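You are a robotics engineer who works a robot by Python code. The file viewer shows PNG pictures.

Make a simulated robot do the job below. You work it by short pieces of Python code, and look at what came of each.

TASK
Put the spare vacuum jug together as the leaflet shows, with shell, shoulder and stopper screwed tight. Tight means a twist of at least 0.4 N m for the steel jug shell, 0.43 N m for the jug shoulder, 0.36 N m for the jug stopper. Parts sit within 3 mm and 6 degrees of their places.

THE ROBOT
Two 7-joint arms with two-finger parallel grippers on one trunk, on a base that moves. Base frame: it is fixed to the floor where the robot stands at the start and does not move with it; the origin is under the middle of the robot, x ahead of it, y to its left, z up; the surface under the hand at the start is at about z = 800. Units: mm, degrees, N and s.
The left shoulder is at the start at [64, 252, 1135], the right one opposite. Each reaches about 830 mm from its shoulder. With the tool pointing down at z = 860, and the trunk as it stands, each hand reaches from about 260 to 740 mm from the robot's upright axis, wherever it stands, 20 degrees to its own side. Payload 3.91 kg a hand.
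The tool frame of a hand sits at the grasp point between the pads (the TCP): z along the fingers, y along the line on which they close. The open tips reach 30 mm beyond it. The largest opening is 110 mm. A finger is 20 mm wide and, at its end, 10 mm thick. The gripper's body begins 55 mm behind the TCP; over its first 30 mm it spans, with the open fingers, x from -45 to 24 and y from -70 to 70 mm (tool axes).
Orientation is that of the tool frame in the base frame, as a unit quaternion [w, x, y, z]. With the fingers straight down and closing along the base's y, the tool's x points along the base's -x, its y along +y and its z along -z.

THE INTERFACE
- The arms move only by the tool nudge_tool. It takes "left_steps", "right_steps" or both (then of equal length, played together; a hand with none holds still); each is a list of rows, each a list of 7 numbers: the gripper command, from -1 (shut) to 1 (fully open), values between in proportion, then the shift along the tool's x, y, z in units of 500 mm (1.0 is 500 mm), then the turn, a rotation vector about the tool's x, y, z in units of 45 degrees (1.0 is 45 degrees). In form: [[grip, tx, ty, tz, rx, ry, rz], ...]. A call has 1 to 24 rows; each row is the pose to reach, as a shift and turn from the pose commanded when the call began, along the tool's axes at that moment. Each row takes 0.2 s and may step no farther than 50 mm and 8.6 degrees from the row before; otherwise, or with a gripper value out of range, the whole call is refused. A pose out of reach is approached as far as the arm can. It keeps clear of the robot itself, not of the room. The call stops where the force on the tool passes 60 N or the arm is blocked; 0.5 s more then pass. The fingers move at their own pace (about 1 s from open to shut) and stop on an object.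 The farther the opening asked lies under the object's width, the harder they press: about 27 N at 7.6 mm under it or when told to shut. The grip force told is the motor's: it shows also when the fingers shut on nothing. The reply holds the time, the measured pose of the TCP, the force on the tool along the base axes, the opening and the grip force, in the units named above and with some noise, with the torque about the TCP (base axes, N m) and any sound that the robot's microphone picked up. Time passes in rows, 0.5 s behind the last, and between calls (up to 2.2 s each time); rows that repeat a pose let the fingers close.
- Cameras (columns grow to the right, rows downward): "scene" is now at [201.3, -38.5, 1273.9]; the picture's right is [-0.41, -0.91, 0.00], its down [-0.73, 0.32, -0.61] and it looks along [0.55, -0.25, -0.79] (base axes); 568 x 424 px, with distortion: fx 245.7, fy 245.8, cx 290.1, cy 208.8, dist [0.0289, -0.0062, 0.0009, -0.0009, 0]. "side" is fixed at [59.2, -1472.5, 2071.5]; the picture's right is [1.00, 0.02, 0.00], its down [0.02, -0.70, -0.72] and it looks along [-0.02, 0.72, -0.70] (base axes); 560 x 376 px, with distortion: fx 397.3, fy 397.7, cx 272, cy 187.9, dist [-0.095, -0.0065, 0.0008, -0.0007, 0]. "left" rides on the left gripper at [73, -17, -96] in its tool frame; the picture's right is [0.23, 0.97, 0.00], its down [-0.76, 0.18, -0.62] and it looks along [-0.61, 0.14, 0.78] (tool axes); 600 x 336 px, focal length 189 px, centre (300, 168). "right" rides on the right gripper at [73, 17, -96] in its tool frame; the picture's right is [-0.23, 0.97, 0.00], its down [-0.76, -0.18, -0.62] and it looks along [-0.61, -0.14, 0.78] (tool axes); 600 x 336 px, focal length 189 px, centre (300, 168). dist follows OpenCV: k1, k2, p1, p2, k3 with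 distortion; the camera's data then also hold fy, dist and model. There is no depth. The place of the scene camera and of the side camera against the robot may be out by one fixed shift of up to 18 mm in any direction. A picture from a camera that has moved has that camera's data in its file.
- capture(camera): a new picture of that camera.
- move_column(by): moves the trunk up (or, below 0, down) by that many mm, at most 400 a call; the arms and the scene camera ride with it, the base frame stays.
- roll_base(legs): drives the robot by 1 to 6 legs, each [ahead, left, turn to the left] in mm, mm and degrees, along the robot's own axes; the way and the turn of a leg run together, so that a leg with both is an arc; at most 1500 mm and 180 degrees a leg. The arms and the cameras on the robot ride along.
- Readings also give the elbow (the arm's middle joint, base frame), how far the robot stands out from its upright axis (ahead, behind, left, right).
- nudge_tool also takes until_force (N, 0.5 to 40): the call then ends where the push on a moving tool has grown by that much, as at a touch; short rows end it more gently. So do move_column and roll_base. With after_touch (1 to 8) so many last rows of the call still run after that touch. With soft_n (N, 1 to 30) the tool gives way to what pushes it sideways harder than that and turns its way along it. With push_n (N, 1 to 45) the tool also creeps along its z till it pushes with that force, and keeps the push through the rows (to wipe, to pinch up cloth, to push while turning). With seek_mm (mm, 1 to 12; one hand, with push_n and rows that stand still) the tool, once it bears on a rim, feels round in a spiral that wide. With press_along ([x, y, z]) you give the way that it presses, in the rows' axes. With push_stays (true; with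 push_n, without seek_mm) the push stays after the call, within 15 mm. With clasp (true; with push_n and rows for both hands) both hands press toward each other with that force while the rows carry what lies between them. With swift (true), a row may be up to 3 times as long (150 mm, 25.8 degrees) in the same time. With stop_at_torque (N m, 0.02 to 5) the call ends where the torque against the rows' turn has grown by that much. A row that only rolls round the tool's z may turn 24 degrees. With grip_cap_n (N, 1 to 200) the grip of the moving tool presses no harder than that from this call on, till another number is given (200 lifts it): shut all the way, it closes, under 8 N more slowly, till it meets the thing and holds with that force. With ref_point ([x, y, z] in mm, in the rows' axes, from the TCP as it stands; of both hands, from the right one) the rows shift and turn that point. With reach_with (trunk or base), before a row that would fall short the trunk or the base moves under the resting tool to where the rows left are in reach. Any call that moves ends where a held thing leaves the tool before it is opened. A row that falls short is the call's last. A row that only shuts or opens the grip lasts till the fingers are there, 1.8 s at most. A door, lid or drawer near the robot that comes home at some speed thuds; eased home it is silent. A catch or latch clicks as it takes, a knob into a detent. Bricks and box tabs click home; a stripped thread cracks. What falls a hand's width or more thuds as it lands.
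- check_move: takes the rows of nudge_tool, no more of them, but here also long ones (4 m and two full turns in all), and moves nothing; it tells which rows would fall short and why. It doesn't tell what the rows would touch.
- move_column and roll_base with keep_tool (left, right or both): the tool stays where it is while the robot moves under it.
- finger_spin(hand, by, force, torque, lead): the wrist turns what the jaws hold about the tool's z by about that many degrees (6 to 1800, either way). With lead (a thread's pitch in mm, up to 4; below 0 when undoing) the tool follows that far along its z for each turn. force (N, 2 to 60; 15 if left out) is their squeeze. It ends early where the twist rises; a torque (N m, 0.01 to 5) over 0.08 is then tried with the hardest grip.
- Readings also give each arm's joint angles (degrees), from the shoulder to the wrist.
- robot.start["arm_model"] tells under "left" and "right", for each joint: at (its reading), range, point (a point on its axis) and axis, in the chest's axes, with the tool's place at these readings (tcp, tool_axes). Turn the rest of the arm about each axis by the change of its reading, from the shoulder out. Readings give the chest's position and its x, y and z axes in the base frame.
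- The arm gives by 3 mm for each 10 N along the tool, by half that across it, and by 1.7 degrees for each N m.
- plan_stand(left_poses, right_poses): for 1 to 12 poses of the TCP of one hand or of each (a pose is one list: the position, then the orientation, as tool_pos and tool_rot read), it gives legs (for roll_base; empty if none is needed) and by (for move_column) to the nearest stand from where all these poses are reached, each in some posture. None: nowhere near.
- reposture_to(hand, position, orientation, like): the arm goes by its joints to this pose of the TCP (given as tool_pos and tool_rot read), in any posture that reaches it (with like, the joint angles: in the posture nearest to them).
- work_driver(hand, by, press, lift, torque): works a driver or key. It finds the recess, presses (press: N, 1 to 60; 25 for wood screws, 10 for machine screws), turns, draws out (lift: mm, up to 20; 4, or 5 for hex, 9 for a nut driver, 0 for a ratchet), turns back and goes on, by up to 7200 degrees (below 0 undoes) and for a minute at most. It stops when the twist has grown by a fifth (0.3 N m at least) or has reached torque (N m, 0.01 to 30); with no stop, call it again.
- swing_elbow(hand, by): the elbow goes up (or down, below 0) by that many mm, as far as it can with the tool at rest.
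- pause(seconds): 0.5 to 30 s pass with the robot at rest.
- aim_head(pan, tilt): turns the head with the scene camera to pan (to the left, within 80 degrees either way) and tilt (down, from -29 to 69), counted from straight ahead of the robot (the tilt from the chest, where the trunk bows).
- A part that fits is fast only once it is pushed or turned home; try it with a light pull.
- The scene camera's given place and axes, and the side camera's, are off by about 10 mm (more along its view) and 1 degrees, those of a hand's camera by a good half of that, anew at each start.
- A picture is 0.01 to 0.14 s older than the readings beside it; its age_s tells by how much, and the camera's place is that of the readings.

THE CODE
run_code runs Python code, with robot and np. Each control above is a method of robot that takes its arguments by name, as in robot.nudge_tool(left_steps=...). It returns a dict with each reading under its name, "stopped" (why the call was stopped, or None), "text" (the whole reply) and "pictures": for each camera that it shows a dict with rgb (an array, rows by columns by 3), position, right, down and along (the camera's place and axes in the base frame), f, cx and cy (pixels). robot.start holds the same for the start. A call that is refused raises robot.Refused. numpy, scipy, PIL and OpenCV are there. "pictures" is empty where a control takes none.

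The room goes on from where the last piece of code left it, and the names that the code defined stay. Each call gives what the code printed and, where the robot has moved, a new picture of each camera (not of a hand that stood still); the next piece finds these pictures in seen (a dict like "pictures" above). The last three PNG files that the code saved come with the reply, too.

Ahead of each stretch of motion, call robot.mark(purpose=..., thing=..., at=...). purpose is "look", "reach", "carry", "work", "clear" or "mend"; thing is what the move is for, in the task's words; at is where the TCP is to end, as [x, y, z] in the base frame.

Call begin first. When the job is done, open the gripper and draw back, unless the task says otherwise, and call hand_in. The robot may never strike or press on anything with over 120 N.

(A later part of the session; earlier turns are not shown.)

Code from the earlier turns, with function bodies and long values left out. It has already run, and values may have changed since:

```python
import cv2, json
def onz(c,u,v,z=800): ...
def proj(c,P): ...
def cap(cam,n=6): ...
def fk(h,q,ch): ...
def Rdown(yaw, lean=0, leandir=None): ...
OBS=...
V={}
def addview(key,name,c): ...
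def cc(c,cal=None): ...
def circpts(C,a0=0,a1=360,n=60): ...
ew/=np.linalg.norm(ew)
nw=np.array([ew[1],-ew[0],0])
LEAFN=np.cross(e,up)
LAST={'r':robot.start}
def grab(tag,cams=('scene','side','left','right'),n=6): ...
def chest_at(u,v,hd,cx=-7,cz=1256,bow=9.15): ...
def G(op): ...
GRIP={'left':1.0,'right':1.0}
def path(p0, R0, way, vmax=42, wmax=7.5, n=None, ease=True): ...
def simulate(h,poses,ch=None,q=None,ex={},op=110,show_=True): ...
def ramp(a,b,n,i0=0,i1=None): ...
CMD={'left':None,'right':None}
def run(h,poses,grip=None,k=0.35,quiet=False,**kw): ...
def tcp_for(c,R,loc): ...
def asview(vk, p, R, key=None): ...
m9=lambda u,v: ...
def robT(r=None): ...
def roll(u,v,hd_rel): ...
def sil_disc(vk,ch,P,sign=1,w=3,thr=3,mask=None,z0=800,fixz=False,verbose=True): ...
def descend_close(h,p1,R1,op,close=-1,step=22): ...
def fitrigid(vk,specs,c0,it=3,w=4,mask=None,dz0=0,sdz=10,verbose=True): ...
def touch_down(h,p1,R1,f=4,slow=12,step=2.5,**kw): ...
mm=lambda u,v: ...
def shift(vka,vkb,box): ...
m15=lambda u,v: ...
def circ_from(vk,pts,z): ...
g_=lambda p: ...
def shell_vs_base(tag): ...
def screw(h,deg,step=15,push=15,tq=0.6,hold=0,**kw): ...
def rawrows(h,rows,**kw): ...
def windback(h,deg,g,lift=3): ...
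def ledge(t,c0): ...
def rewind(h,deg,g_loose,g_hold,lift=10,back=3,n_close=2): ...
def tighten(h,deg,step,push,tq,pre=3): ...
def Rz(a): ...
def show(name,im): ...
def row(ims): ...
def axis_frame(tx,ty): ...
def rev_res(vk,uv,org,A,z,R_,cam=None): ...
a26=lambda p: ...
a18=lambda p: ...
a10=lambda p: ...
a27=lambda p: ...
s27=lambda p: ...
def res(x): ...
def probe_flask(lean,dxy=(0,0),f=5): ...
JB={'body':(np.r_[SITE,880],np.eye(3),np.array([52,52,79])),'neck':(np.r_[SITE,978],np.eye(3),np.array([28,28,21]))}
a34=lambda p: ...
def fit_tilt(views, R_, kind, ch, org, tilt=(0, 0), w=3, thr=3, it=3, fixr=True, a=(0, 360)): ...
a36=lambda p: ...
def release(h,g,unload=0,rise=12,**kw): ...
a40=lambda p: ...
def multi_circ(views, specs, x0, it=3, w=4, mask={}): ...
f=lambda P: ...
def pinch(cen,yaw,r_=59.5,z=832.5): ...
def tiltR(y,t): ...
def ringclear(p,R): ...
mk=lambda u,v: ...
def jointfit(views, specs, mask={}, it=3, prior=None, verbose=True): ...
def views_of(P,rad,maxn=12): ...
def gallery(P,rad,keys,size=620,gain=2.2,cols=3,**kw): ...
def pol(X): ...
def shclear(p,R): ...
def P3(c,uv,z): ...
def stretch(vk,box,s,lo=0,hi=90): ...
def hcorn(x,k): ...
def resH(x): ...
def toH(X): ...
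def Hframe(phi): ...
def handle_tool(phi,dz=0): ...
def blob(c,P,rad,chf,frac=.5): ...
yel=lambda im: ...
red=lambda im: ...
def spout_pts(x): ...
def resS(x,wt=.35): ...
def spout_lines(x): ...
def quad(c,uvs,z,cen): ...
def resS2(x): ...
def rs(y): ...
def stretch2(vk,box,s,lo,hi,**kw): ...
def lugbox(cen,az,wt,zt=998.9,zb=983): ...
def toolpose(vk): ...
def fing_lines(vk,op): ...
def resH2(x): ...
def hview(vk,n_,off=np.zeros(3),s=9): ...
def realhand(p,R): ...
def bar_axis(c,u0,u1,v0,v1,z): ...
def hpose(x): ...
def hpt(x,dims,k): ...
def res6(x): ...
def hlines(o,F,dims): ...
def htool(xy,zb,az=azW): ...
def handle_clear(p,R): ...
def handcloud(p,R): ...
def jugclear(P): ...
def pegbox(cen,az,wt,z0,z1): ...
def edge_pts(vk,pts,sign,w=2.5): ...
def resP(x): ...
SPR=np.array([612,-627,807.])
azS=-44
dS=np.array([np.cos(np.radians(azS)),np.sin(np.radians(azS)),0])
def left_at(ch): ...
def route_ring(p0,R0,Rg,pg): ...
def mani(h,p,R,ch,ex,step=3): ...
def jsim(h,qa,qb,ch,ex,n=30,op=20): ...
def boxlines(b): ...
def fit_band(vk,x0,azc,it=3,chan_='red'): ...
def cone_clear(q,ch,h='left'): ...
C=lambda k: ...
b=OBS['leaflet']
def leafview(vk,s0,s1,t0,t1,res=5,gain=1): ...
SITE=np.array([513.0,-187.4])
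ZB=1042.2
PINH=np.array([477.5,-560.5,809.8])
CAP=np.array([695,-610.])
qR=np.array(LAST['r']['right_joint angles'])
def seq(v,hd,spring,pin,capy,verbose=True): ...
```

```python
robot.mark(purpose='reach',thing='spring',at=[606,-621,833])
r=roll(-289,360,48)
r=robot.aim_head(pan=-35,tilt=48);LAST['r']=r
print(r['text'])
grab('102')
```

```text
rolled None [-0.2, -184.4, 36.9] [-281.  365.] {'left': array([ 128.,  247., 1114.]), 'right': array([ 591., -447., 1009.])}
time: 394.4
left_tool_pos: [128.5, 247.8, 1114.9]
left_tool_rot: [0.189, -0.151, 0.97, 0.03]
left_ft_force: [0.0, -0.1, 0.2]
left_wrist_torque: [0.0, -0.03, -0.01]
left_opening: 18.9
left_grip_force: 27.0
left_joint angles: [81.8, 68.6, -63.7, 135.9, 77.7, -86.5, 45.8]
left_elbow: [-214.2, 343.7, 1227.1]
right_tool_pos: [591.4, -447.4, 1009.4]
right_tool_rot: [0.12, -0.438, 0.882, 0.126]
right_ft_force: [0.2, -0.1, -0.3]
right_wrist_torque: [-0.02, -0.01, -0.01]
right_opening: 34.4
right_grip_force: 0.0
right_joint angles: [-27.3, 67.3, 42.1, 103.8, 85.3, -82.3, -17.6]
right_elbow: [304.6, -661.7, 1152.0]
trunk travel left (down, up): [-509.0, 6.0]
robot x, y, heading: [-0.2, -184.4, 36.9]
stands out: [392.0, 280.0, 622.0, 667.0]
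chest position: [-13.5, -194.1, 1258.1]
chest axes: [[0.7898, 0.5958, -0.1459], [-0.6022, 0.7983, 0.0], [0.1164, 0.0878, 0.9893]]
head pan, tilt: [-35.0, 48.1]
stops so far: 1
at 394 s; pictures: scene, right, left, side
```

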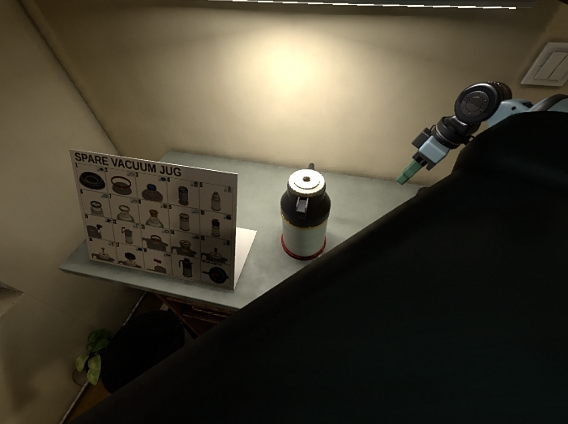

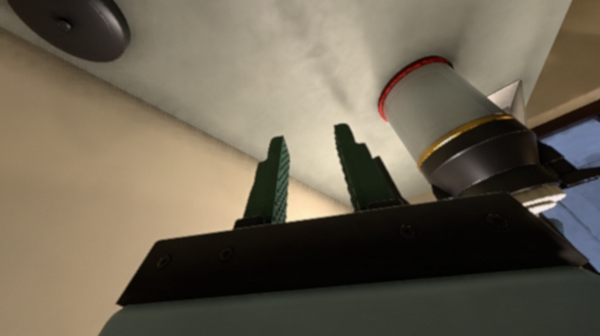

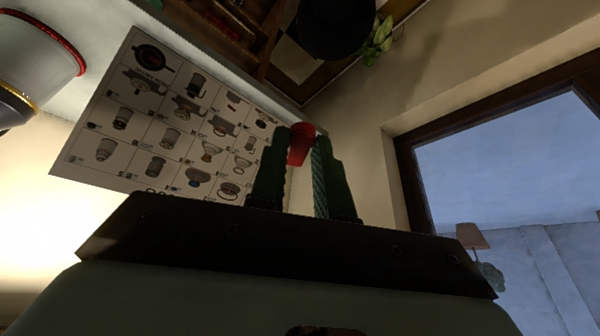

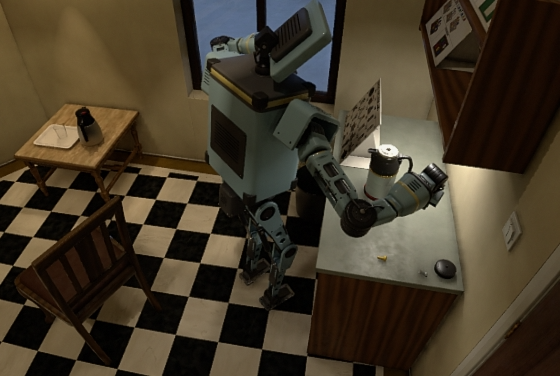

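```python
p0,R0=CMD['right'];Rs_=Rdown(azS,15,azS)
ph=tcp_for(SPR-dS*12+[0,0,30],Rs_,np.array([0,0,26.]))
P=path(p0,R0,[(ph+[-6,22,35],Rdown(azS+12,13,azS+20)),(ph,Rs_)],vmax=38,wmax=8)
q=simulate('right',P,ex=JB,op=30)
r=run('right',P,ramp(GRIP['right'],G(28),len(P)))
grab('103',('right',));asview('right103',*CMD['right'],key='right103c')
show('a.png',stretch2('right103c',(255,85,345,175),16,60,255))
```

```text
rows 14 end q [-23.  54.  32.  89.  47. -78.  64.] elbow [ 265. -650. 1087.] {'leaflet': (360, 0), 'cabinet': (85, 0), 'wall': (100, 13), 'counter': (31, 13), 'body': (181, 0), 'neck': (173, 0), 'handle': (198, 0), 'spout': (229, 0)}
t 397.5 right tcp [ 601.  -614.4  862.9] err [ 2.4 -0.4  0.7] [-0.2  0.2 -0. ] rd-cam [-0.6  2.5  0.5]
  F [0.1, -0.5, -0.1] T [0.0, 0.0, 0.0] open 28.3 grip 0.1 q [-22, 55, 31, 88, 46, -79, 64] elbow [268, -648, 1086]
  | right joints allow a turn about the tool's z of: [210.0, -250.0]
at 398 s; pictures: scene, right, side, a.png
```

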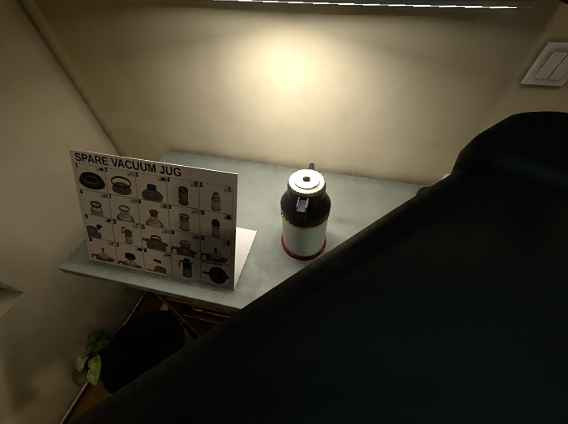

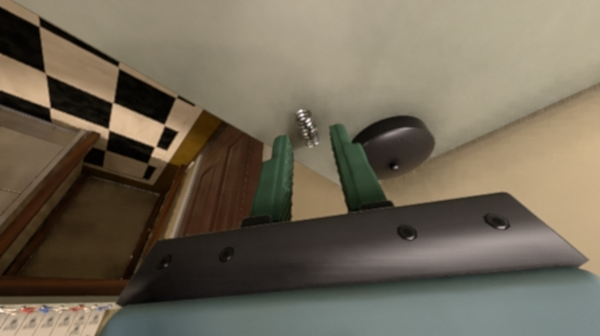

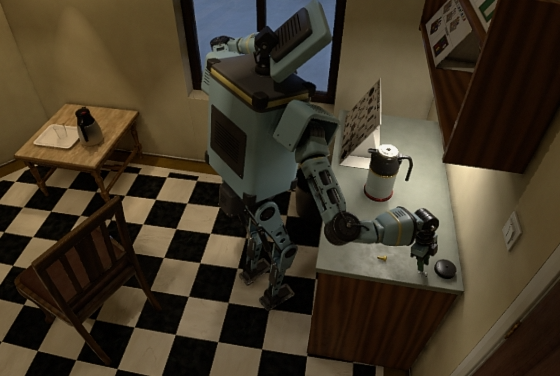

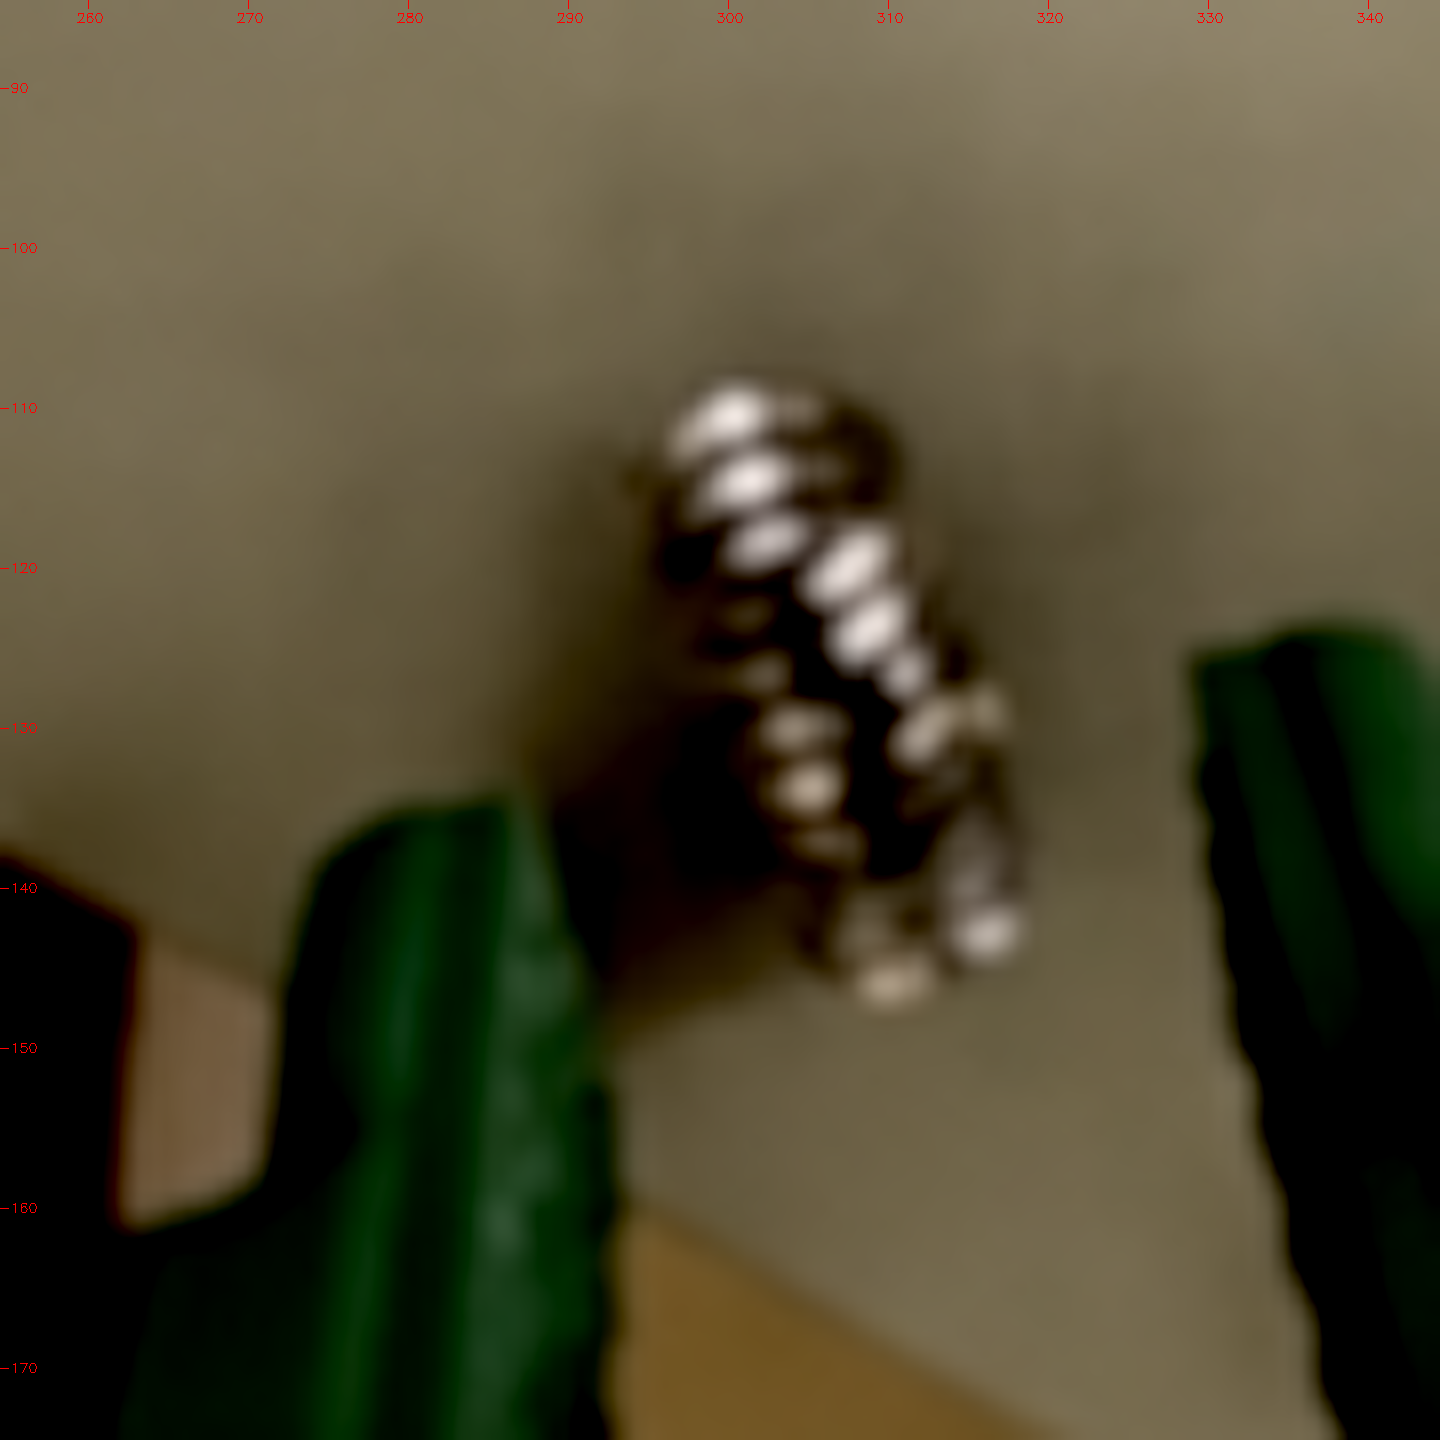

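```python
def cyl_lines(A,B,r,n=40):
    A=np.array(A,float);B=np.array(B,float);d=(B-A)/np.linalg.norm(B-A);e1=np.cross(d,[0,0,1.] if abs(d[2])<.9 else [1.,0,0]);e1/=np.linalg.norm(e1);e2=np.cross(d,e1)
    th=np.linspace(0,2*np.pi,n);ring=r*(np.outer(np.cos(th),e1)+np.outer(np.sin(th),e2))
    return [A+ring,B+ring]
def cyl_out(vk,A,B,r):
    c=cc(V[vk]);L=cyl_lines(A,B,r);d=np.array(B,float)-A;n=np.cross(d,c['position']-A);n/=np.linalg.norm(n)
    return L+[np.array([A+s*r*n,B+s*r*n]) for s in(1,-1)]
c=C('right103c');rS=6.3
n0=onz(c,302.3,108.5,800.3);f0=onz(c,311.8,147,800+2*rS-.5)
nm=onz(c,303,114,800+rS);fm=onz(c,311.5,142,800+rS);d=(fm-nm)/np.linalg.norm(fm-nm)
A=nm+d*((n0-nm)@d);B=nm+d*((f0-nm)@d);print(A.round(1),B.round(1),np.linalg.norm(B-A).round(1),np.degrees(np.arctan2(d[1],d[0])).round(1))
ims=[stretch2(k,bx,s,lo,hi,lines=cyl_out(k,A,B,rS)) for k,bx,s,lo,hi in [('right103c',(285,100,330,155),16,20,220),('right11c',(280,152,318,197),16,80,255),('right75c',(0,160,70,215),8,60,255)]]
show('a.png',row(ims))
```

```text
[ 599.2 -617.5  806.3] [ 624.9 -640.1  806.3] 34.2 -41.3
at 398 s; pictures: a.png
```

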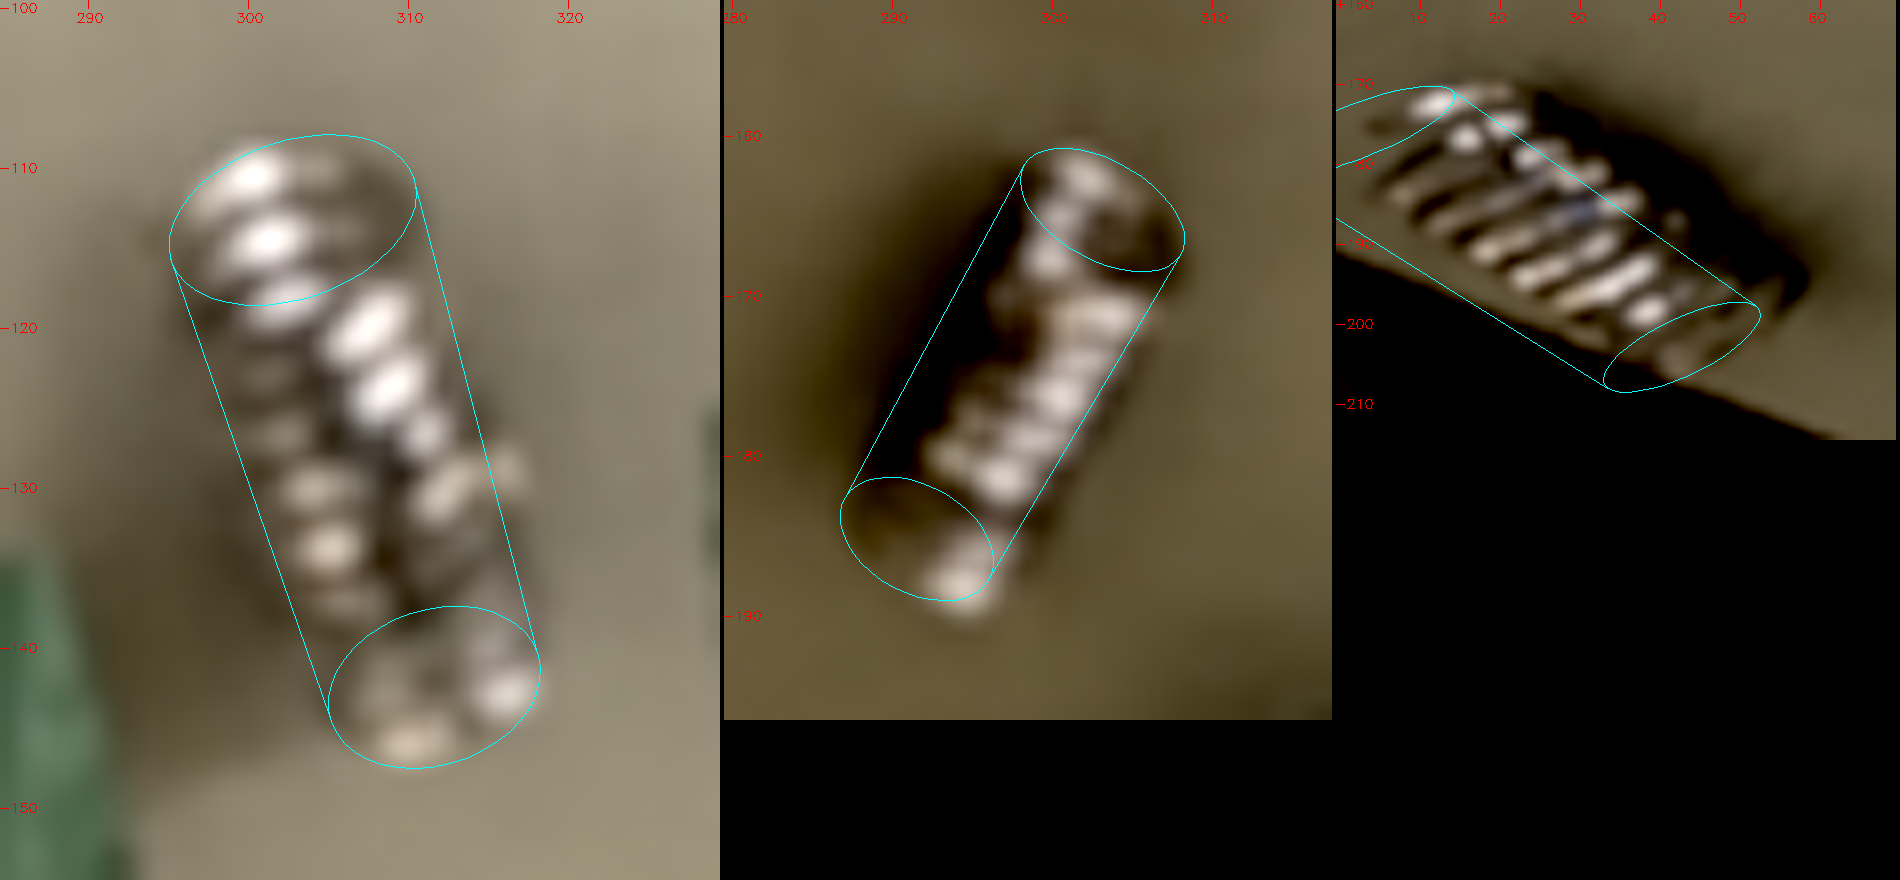

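```python
azS=-41.8;dS=np.array([np.cos(np.radians(azS)),np.sin(np.radians(azS)),0]);SA=A.copy();Rs_=Rdown(azS,10,azS)
pg=np.r_[(SA-5*dS)[:2],801.5]-Rs_@np.array([10,0,30.]);print(pg.round(1))
r=descend_close('right',pg,Rs_,G(26),close=-1,step=13)
grab('104',('right',));asview('right104',*CMD['right'],key='right104c')
show('a.png',stretch2('right104c',(265,105,340,180),18,10,200,lines=cyl_out('right104c',A,B,rS)))
```

```text
[ 598.9 -617.2  832.8]
t 399.3 right tcp [ 599.4 -618.7  833.1] err [ 0.5 -1.5  0.3] [ 0.2 -0.   0.2] rd-cam [-0.   2.  -0.1]
  F [0.9, 0.6, 0.5] T [-0.03, -0.02, 0.0] open 15.0 grip 26.6 q [-18, 54, 28, 81, 51, -76, 57] elbow [276, -642, 1078]
  | right joints allow a turn about the tool's z of: [210.0, -240.0]
at 399 s; pictures: scene, right, side, a.png
```

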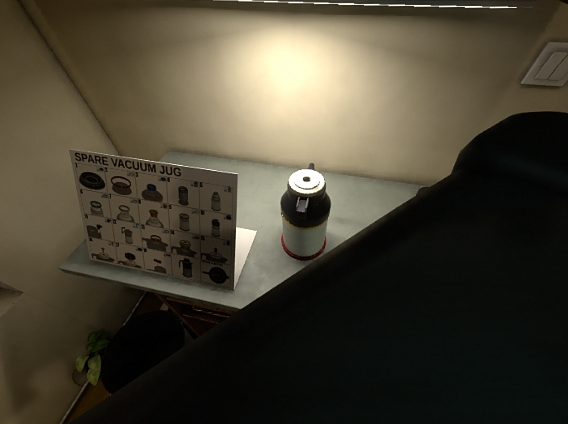

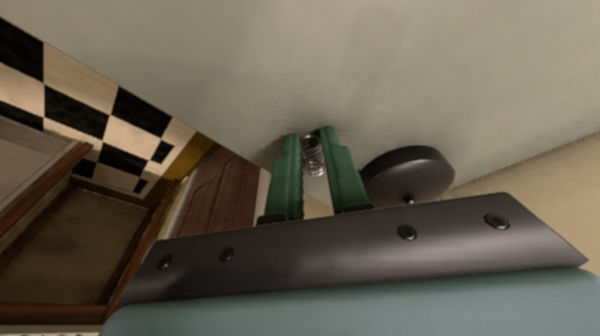

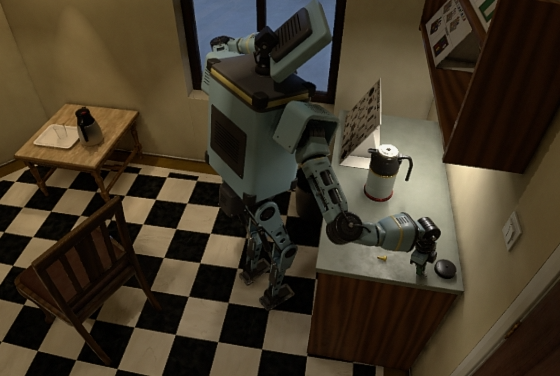

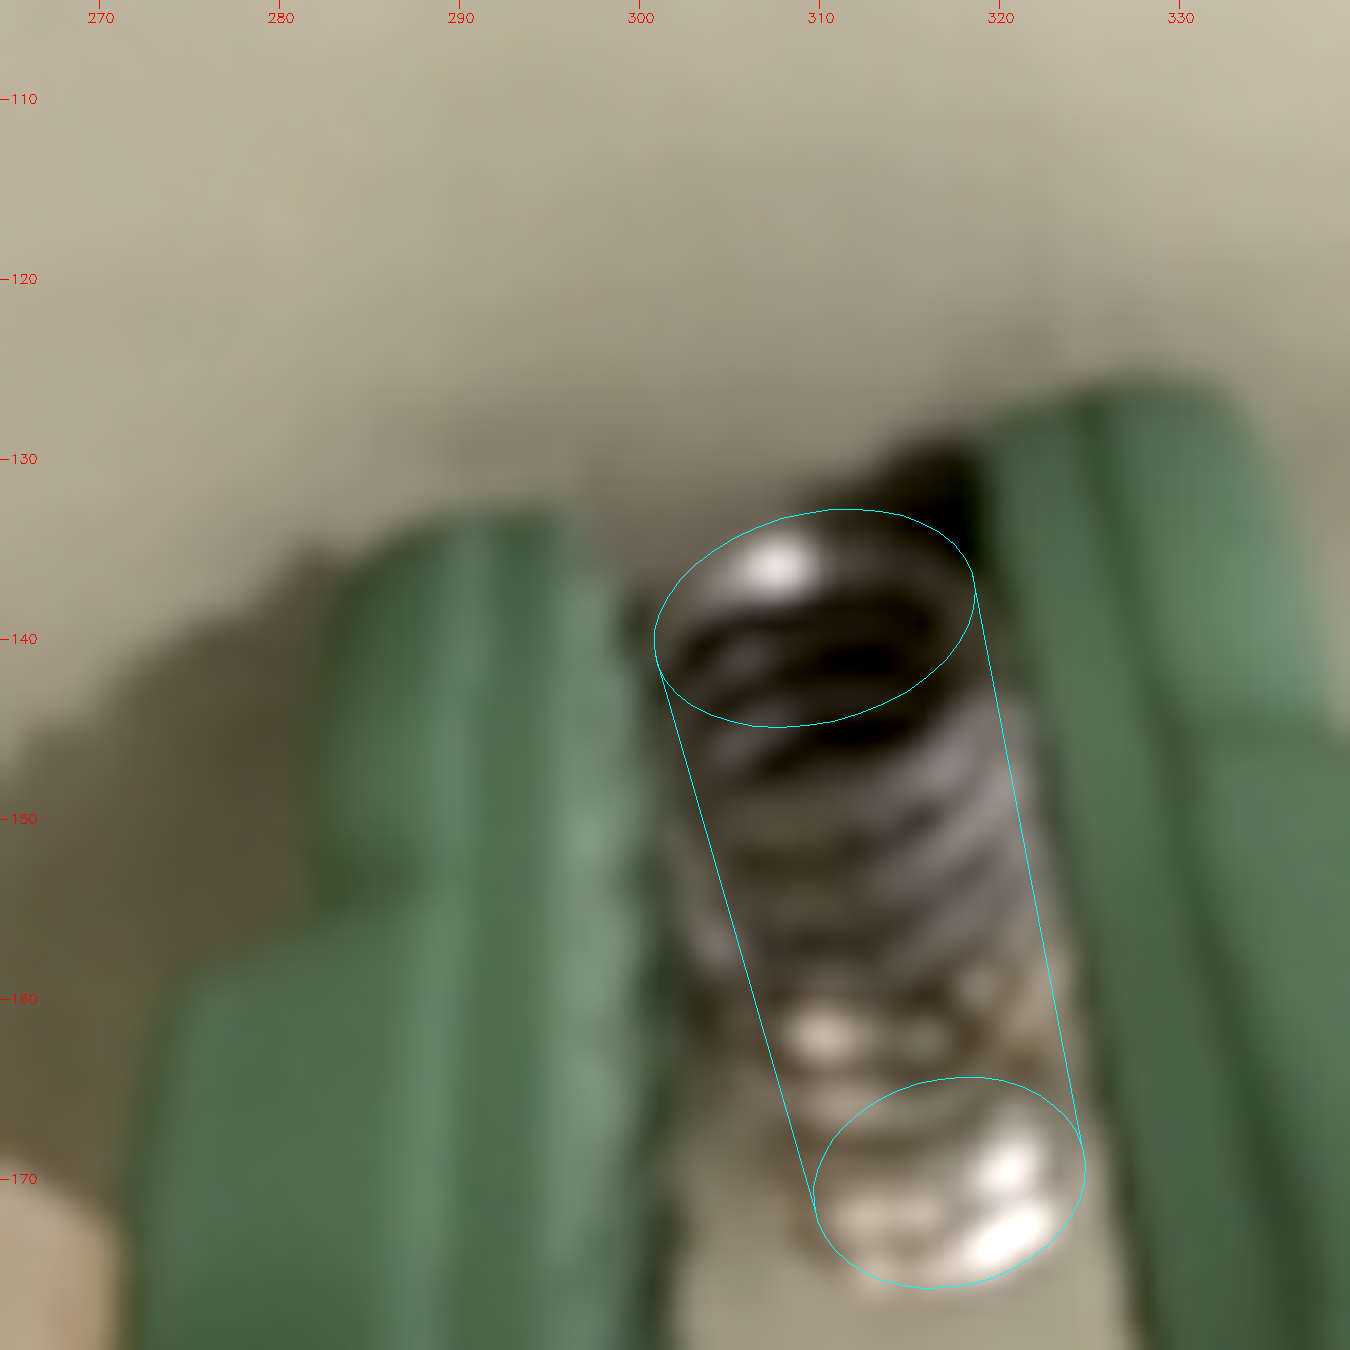

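```python
rS=7.3;pK,RK=CMD['right'];c=C('right104c')
dK=-RK[:,0].copy();dK[2]=0;dK/=np.linalg.norm(dK)
n0=onz(c,309.3,132.3,800.3);f0=onz(c,317.2,176.8,800+2*rS-.4);nm=onz(c,309.3,139,800+rS);fm=onz(c,316.3,170.5,800+rS)
print('lateral of ends in tool',(RK.T@(nm-pK)).round(2),(RK.T@(fm-pK)).round(2))
m=(nm+fm)/2;A=m+dK*((n0-m)@dK);B=m+dK*((f0-m)@dK);print(np.linalg.norm(B-A))
locB=RK.T@(B-pK);locA=RK.T@(A-pK);axS=RK.T@dK;print('free end',locB.round(2),'top end',locA.round(2),axS.round(3))
show('a.png',row([stretch2('right104c',(290,120,335,185),16,10,200,lines=cyl_out('right104c',A,B,rS)),stretch2('right103c',(285,100,330,155),16,20,220,lines=cyl_out('right103c',A,B,rS))]))
lq=90-np.degrees(np.arctan2(axS[2]*-1,-axS[0]))*0-np.degrees(np.arcsin(axS[2]));print('lean',lq)
Rq=Rdown(-85,lq,95);print((Rq@axS).round(3))
pj=tcp_for(np.r_[SITE,ZB+9],Rq,locB);print(pj.round(1))
p0,R0=CMD['right']
PS=path(p0,R0,[(p0+[-3,3,30],R0),(np.array([570,-450,990.]),Rdown(-65,35,115)),(pj+[6,-60,16],Rdown(-82,72,98)),(pj,Rq)],vmax=40,wmax=8)
q=simulate('right',PS,ex=JB,op=15)
print([(p+R@locB).round().astype(int).tolist() for p,R in PS]);print([jugclear(handcloud(*x))[0] for x in PS])
```

```text
lateral of ends in tool [ 5.22  0.05 25.09] [-28.3   -0.2   30.97]
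34.01752218798757
free end [-28.06  -0.08  30.93] top end [ 5.45 -0.07 25.05] [-0.985 -0.     0.173]
lean 80.04742674487588
[-0. -0. -1.]
[ 515.3 -212.9 1084.2]
rows 16 end q [ 11.  26.  28. 113.  99. -82. 128.] elbow [ 279. -486.  962.] {'leaflet': (145, 15), 'cabinet': (86, 12), 'wall': (96, 3), 'counter': (24, 0), 'body': (86, 15), 'neck': (26, 15), 'handle': (55, 15), 'spout': (44, 15)}
[[622, -638, 830], [615, -628, 855], [608, -608, 874], [601, -581, 890], [594, -549, 905], [587, -515, 919], [579, -480, 935], [570, -446, 954], [561, -412, 977], [551, -380, 1002], [540, -346, 1026], [530, -311, 1047], [521, -271, 1061], [516, -230, 1063], [514, -201, 1056], [513, -187, 1051]]
[252, 250, 240, 224, 209, 197, 191, 191, 197, 187, 177, 159, 128, 92, 63, 48]
at 399 s; pictures: a.png
```

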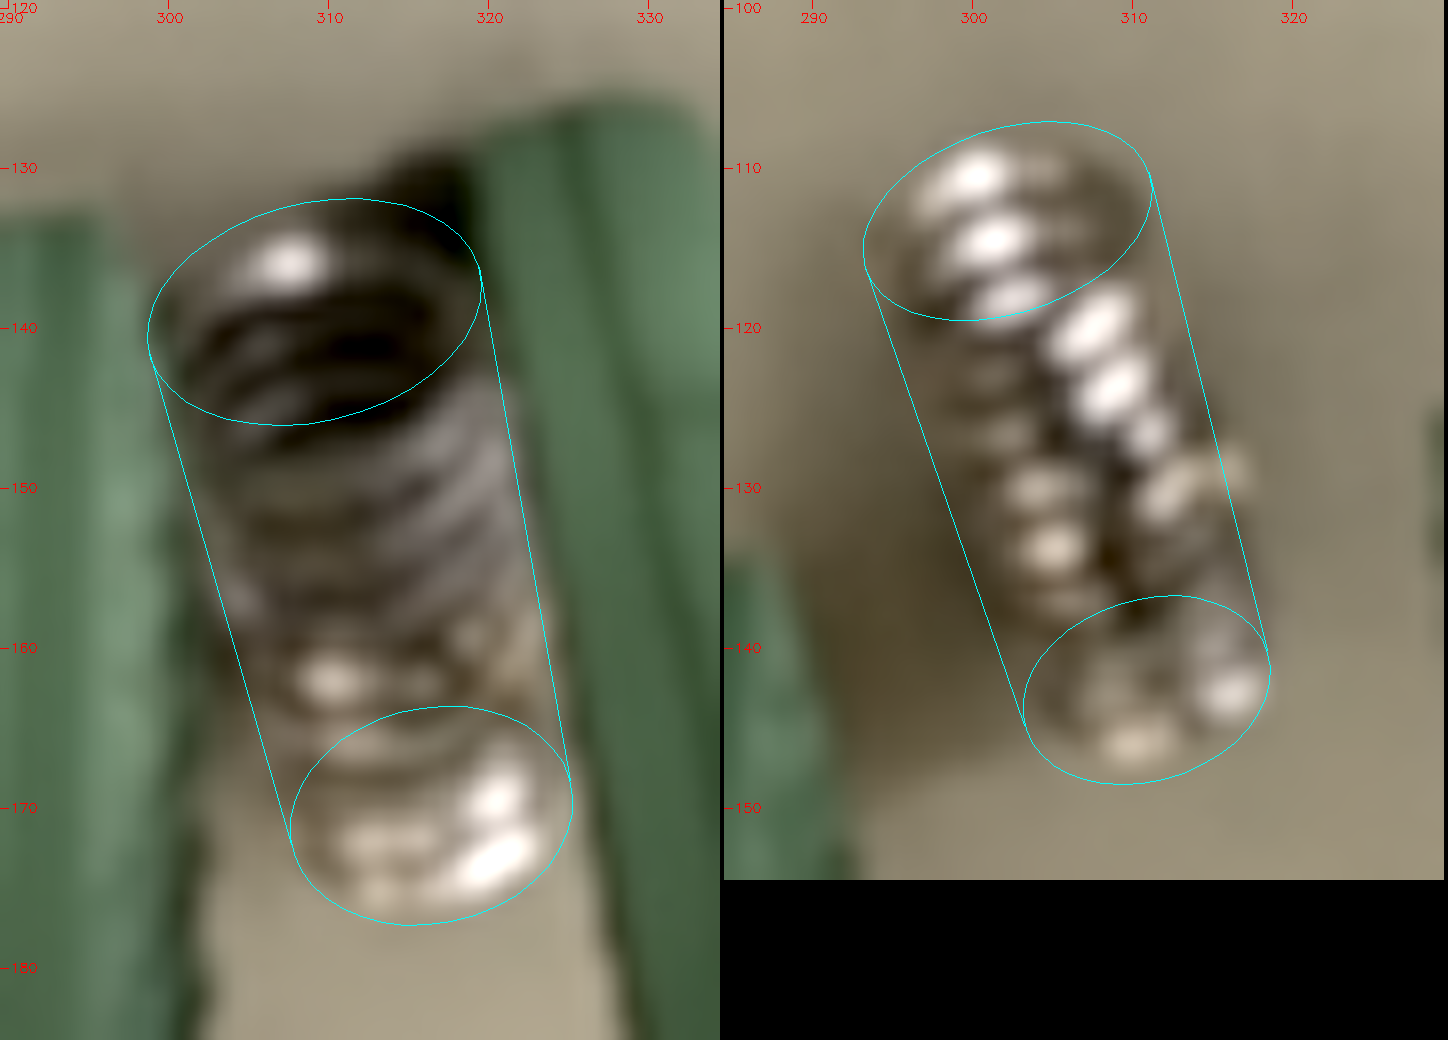

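```python
locB=np.array([-27.6,-.05,30.85])
pj=tcp_for(np.r_[SITE,ZB+15],Rq,locB)
PS=path(p0,R0,[(p0+[-3,3,30],R0),(np.array([570,-450,990.]),Rdown(-65,35,115)),(pj+[6,-60,10],Rdown(-82,72,98)),(pj,Rq)],vmax=40,wmax=8)
robot.mark(purpose='carry',thing='spring',at=(pj-[0,0,32]).tolist())
r=run('right',PS)
grab('105',('right','scene'));asview('right105',*CMD['right'],key='right105c')
pK,RK=CMD['right'];Bw=pK+RK@locB;Aw=pK+RK@locA;print(Bw.round(2))
show('a.png',stretch2('right105c',(240,115,390,225),11,0,255,lines=cyl_out('right105c',Aw,Bw,rS),circs=[(*SITE,ZB,8.6),(*SITE,1037.5,39.7)]))
show('b.png',stretch2('scene105',(275,145,345,215),14,0,255))
```

```text
t 402.9 right tcp [ 515.7 -211.9 1090.6] err [0.5 1.  0.9] [ 0.   0.1 -0.2] rd-cam [ 0.5 -0.2  0.2]
  F [-0.3, -1.1, -0.2] T [0.0, 0.03, 0.01] open 14.9 grip 27.1 q [3, 41, 20, 114, 110, -66, 124] elbow [293, -557, 1009]
  | right joints allow a turn about the tool's z of: [80.0, -300.0]
[ 513.17 -187.05 1057.51]
at 403 s; pictures: scene, right, side, a.png, b.png
```

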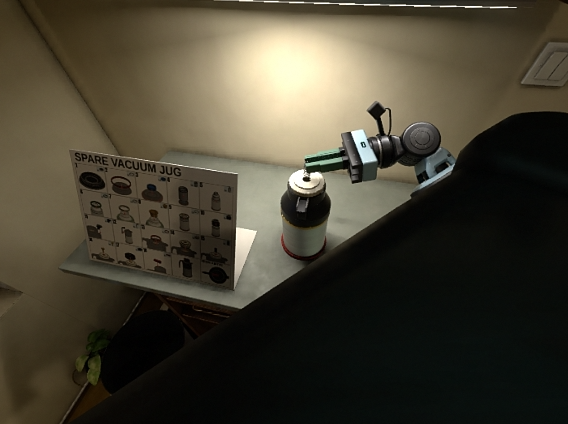

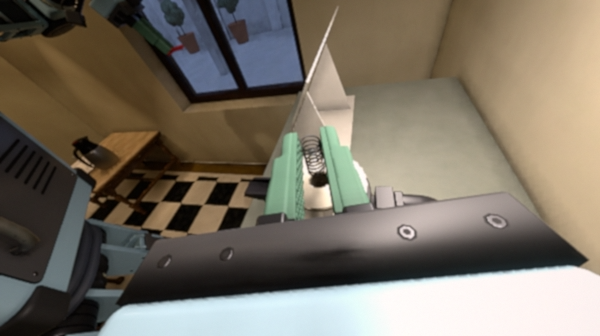

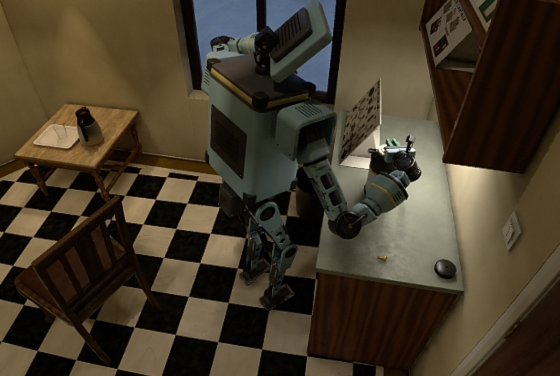

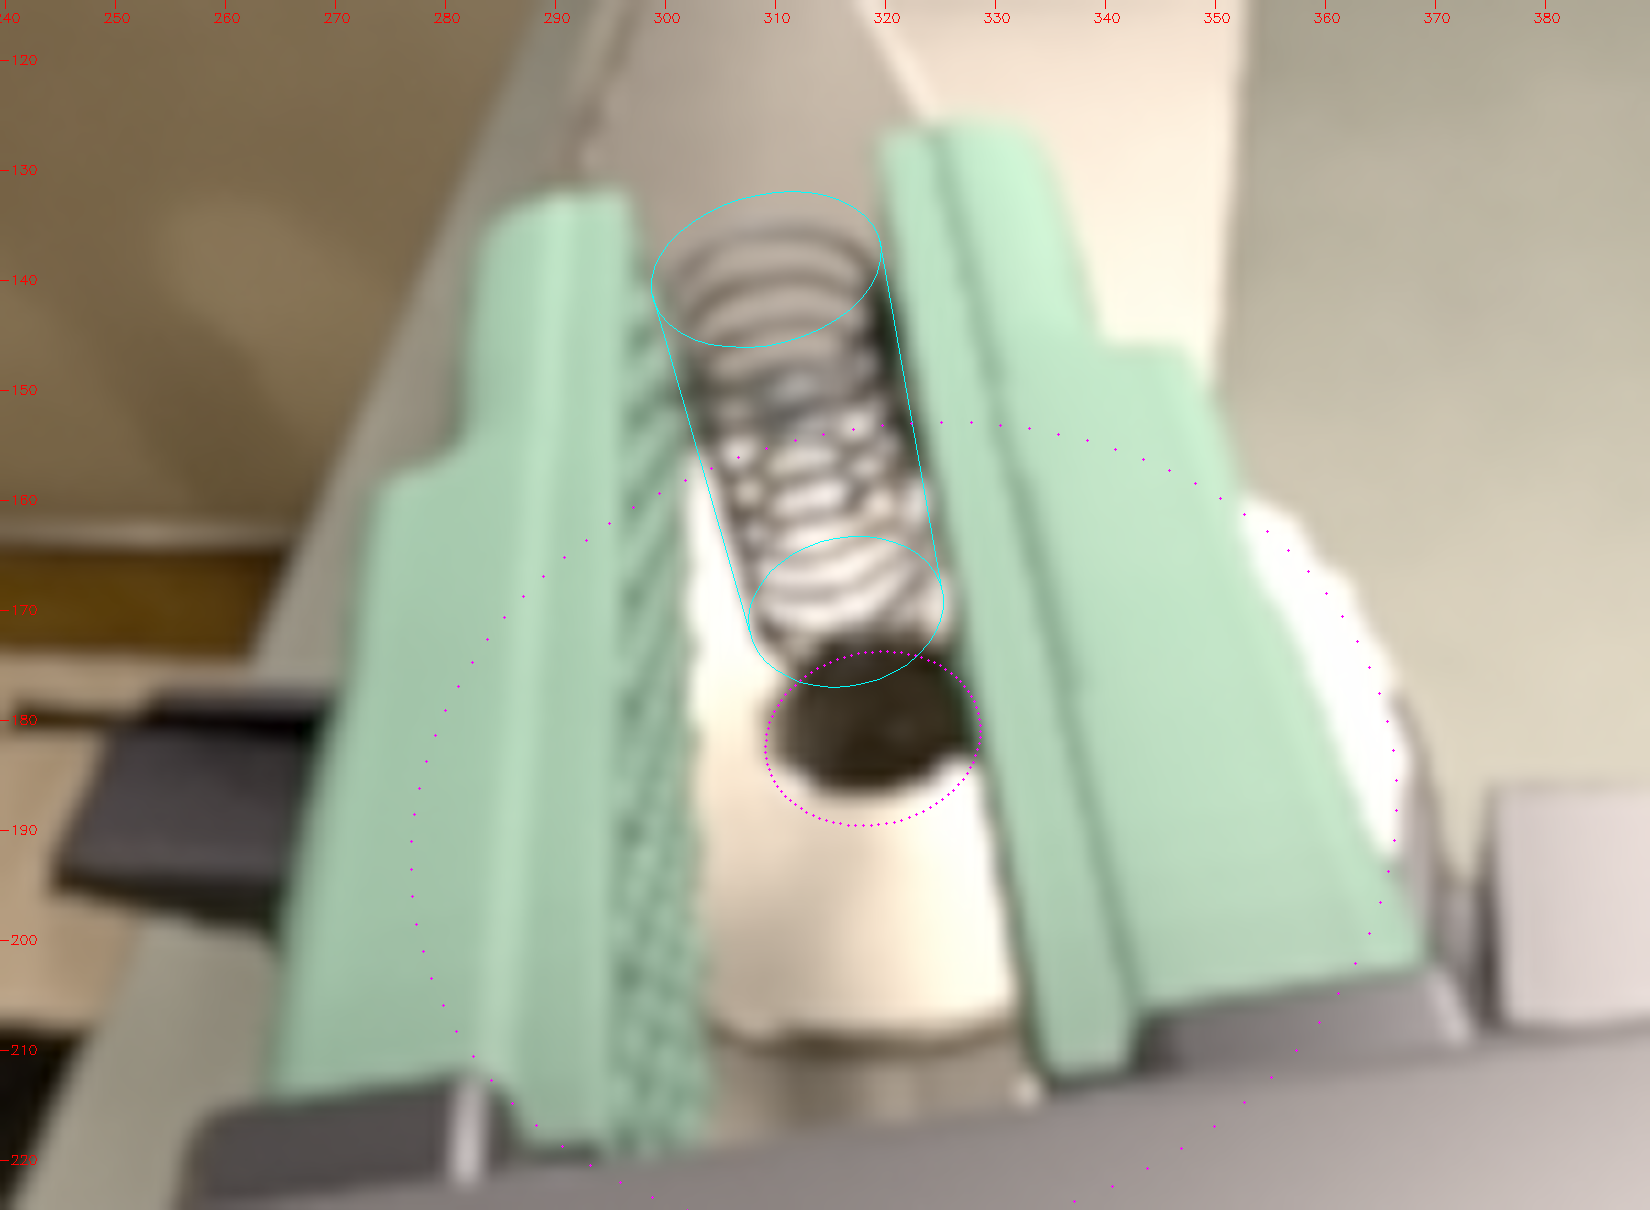

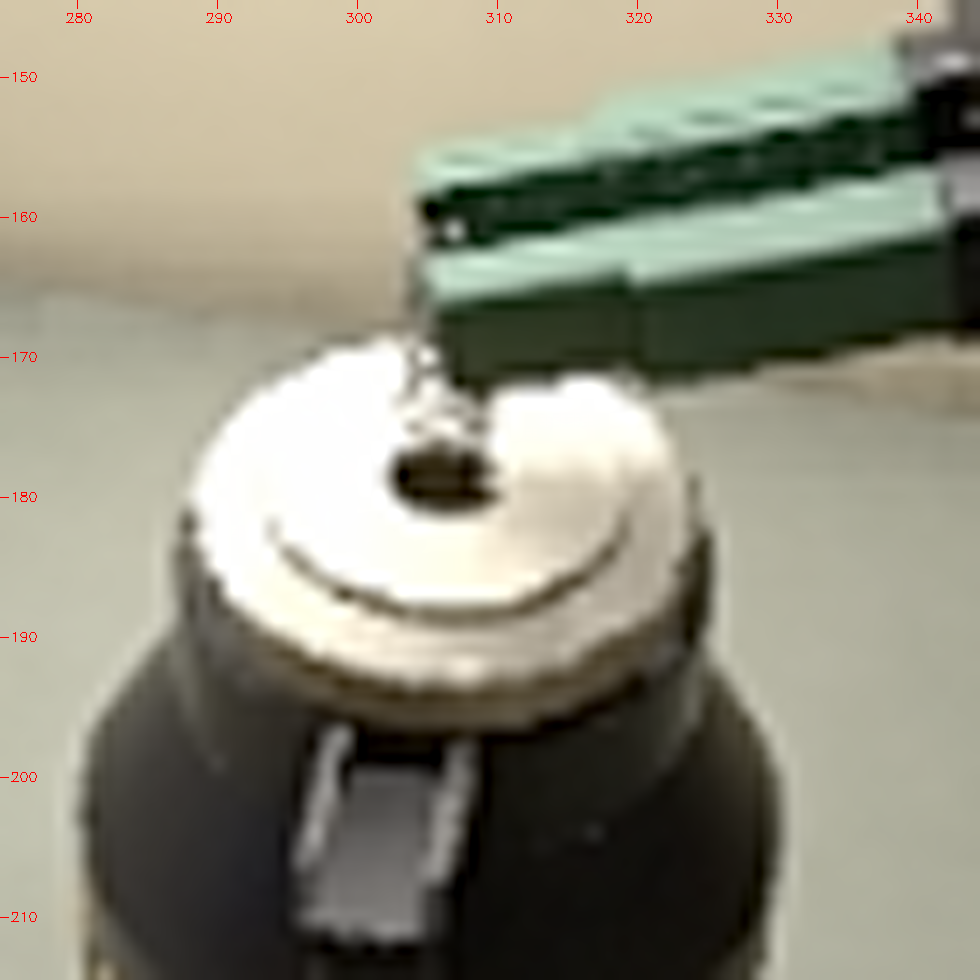

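```python
o=V['right105c']['position'];a=np.degrees(np.arctan2(*(o[:2]-SITE)[::-1]));print(a)
sp=[[ZB,8.7,'+','g',(a-100,a+45),4],[ZB,29.0,'-','g',(a-17,a+10),3],[1037.5,39.7,'-','B',(a+82,a+132),3]]
x=fitrigid('right105c',sp,SITE,dz0=2,w=4)
x0=fitrigid('right105c',sp,SITE,dz0=0,sdz=.01,w=4)
addview('scene105','scene',cap('scene',16))
cs=C('scene105');oa=np.degrees(np.arctan2(*(cs['position'][:2]-SITE)[::-1]))
xs=fitrigid('scene105',[[ZB,8.7,'+','g',(oa-120,oa+120),4],[1037.5,39.7,'-','B',(oa-150,oa+100),3]],onz(cs,306,178.7,ZB),sdz=.01,w=2)
off=np.r_[xs[:2]-x[:2],-x[2]];print('scene offset',off)
lines=cyl_out('scene105',Aw+off,Bw+off,rS)
fing=[np.array([pK+off+RK@np.array(v) for v in [(10,s*17.5,5),(10,s*17.5,30),(-10,s*17.5,30),(-10,s*17.5,5)]]) for s in(-1,)]
show('a.png',row([stretch2('scene105',(296,152,320,186),34,60,255),stretch2('scene105',(296,152,320,186),34,60,255,lines=lines+fing,circs=[(*xs[:2],ZB,8.7)])]))
show('b.png',stretch2('right105c',(290,125,375,220),15,0,255,lines=cyl_out('right105c',Aw,Bw,rS)+[np.array([Bw,np.r_[Bw[:2],ZB+x[2]]])]+[circpts([*Bw[:2],ZB+x[2],rS],n=40)],circs=[(*x[:2],ZB+x[2],8.7),(*x[:2],ZB+x[2],29),(*x[:2],1037.5+x[2],39.7)]))
```

```text
-75.89268350791666
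right105c centre [ 513.44 -185.84] dz 1.79 n [60, 52, 41] mean res [0.04, -0.05, 0.02] rms 0.34
right105c centre [ 513.63 -184.68] dz 0.0 n [60, 51, 41] mean res [0.07, 0.08, 0.25] rms 0.39
scene105 centre [ 513.12 -186.5 ] dz -0.0 n [60, 60] mean res [-0.14, -0.05] rms 0.23
scene offset [-0.32198209 -0.66006684 -1.78726051]
at 403 s; pictures: a.png, b.png
```

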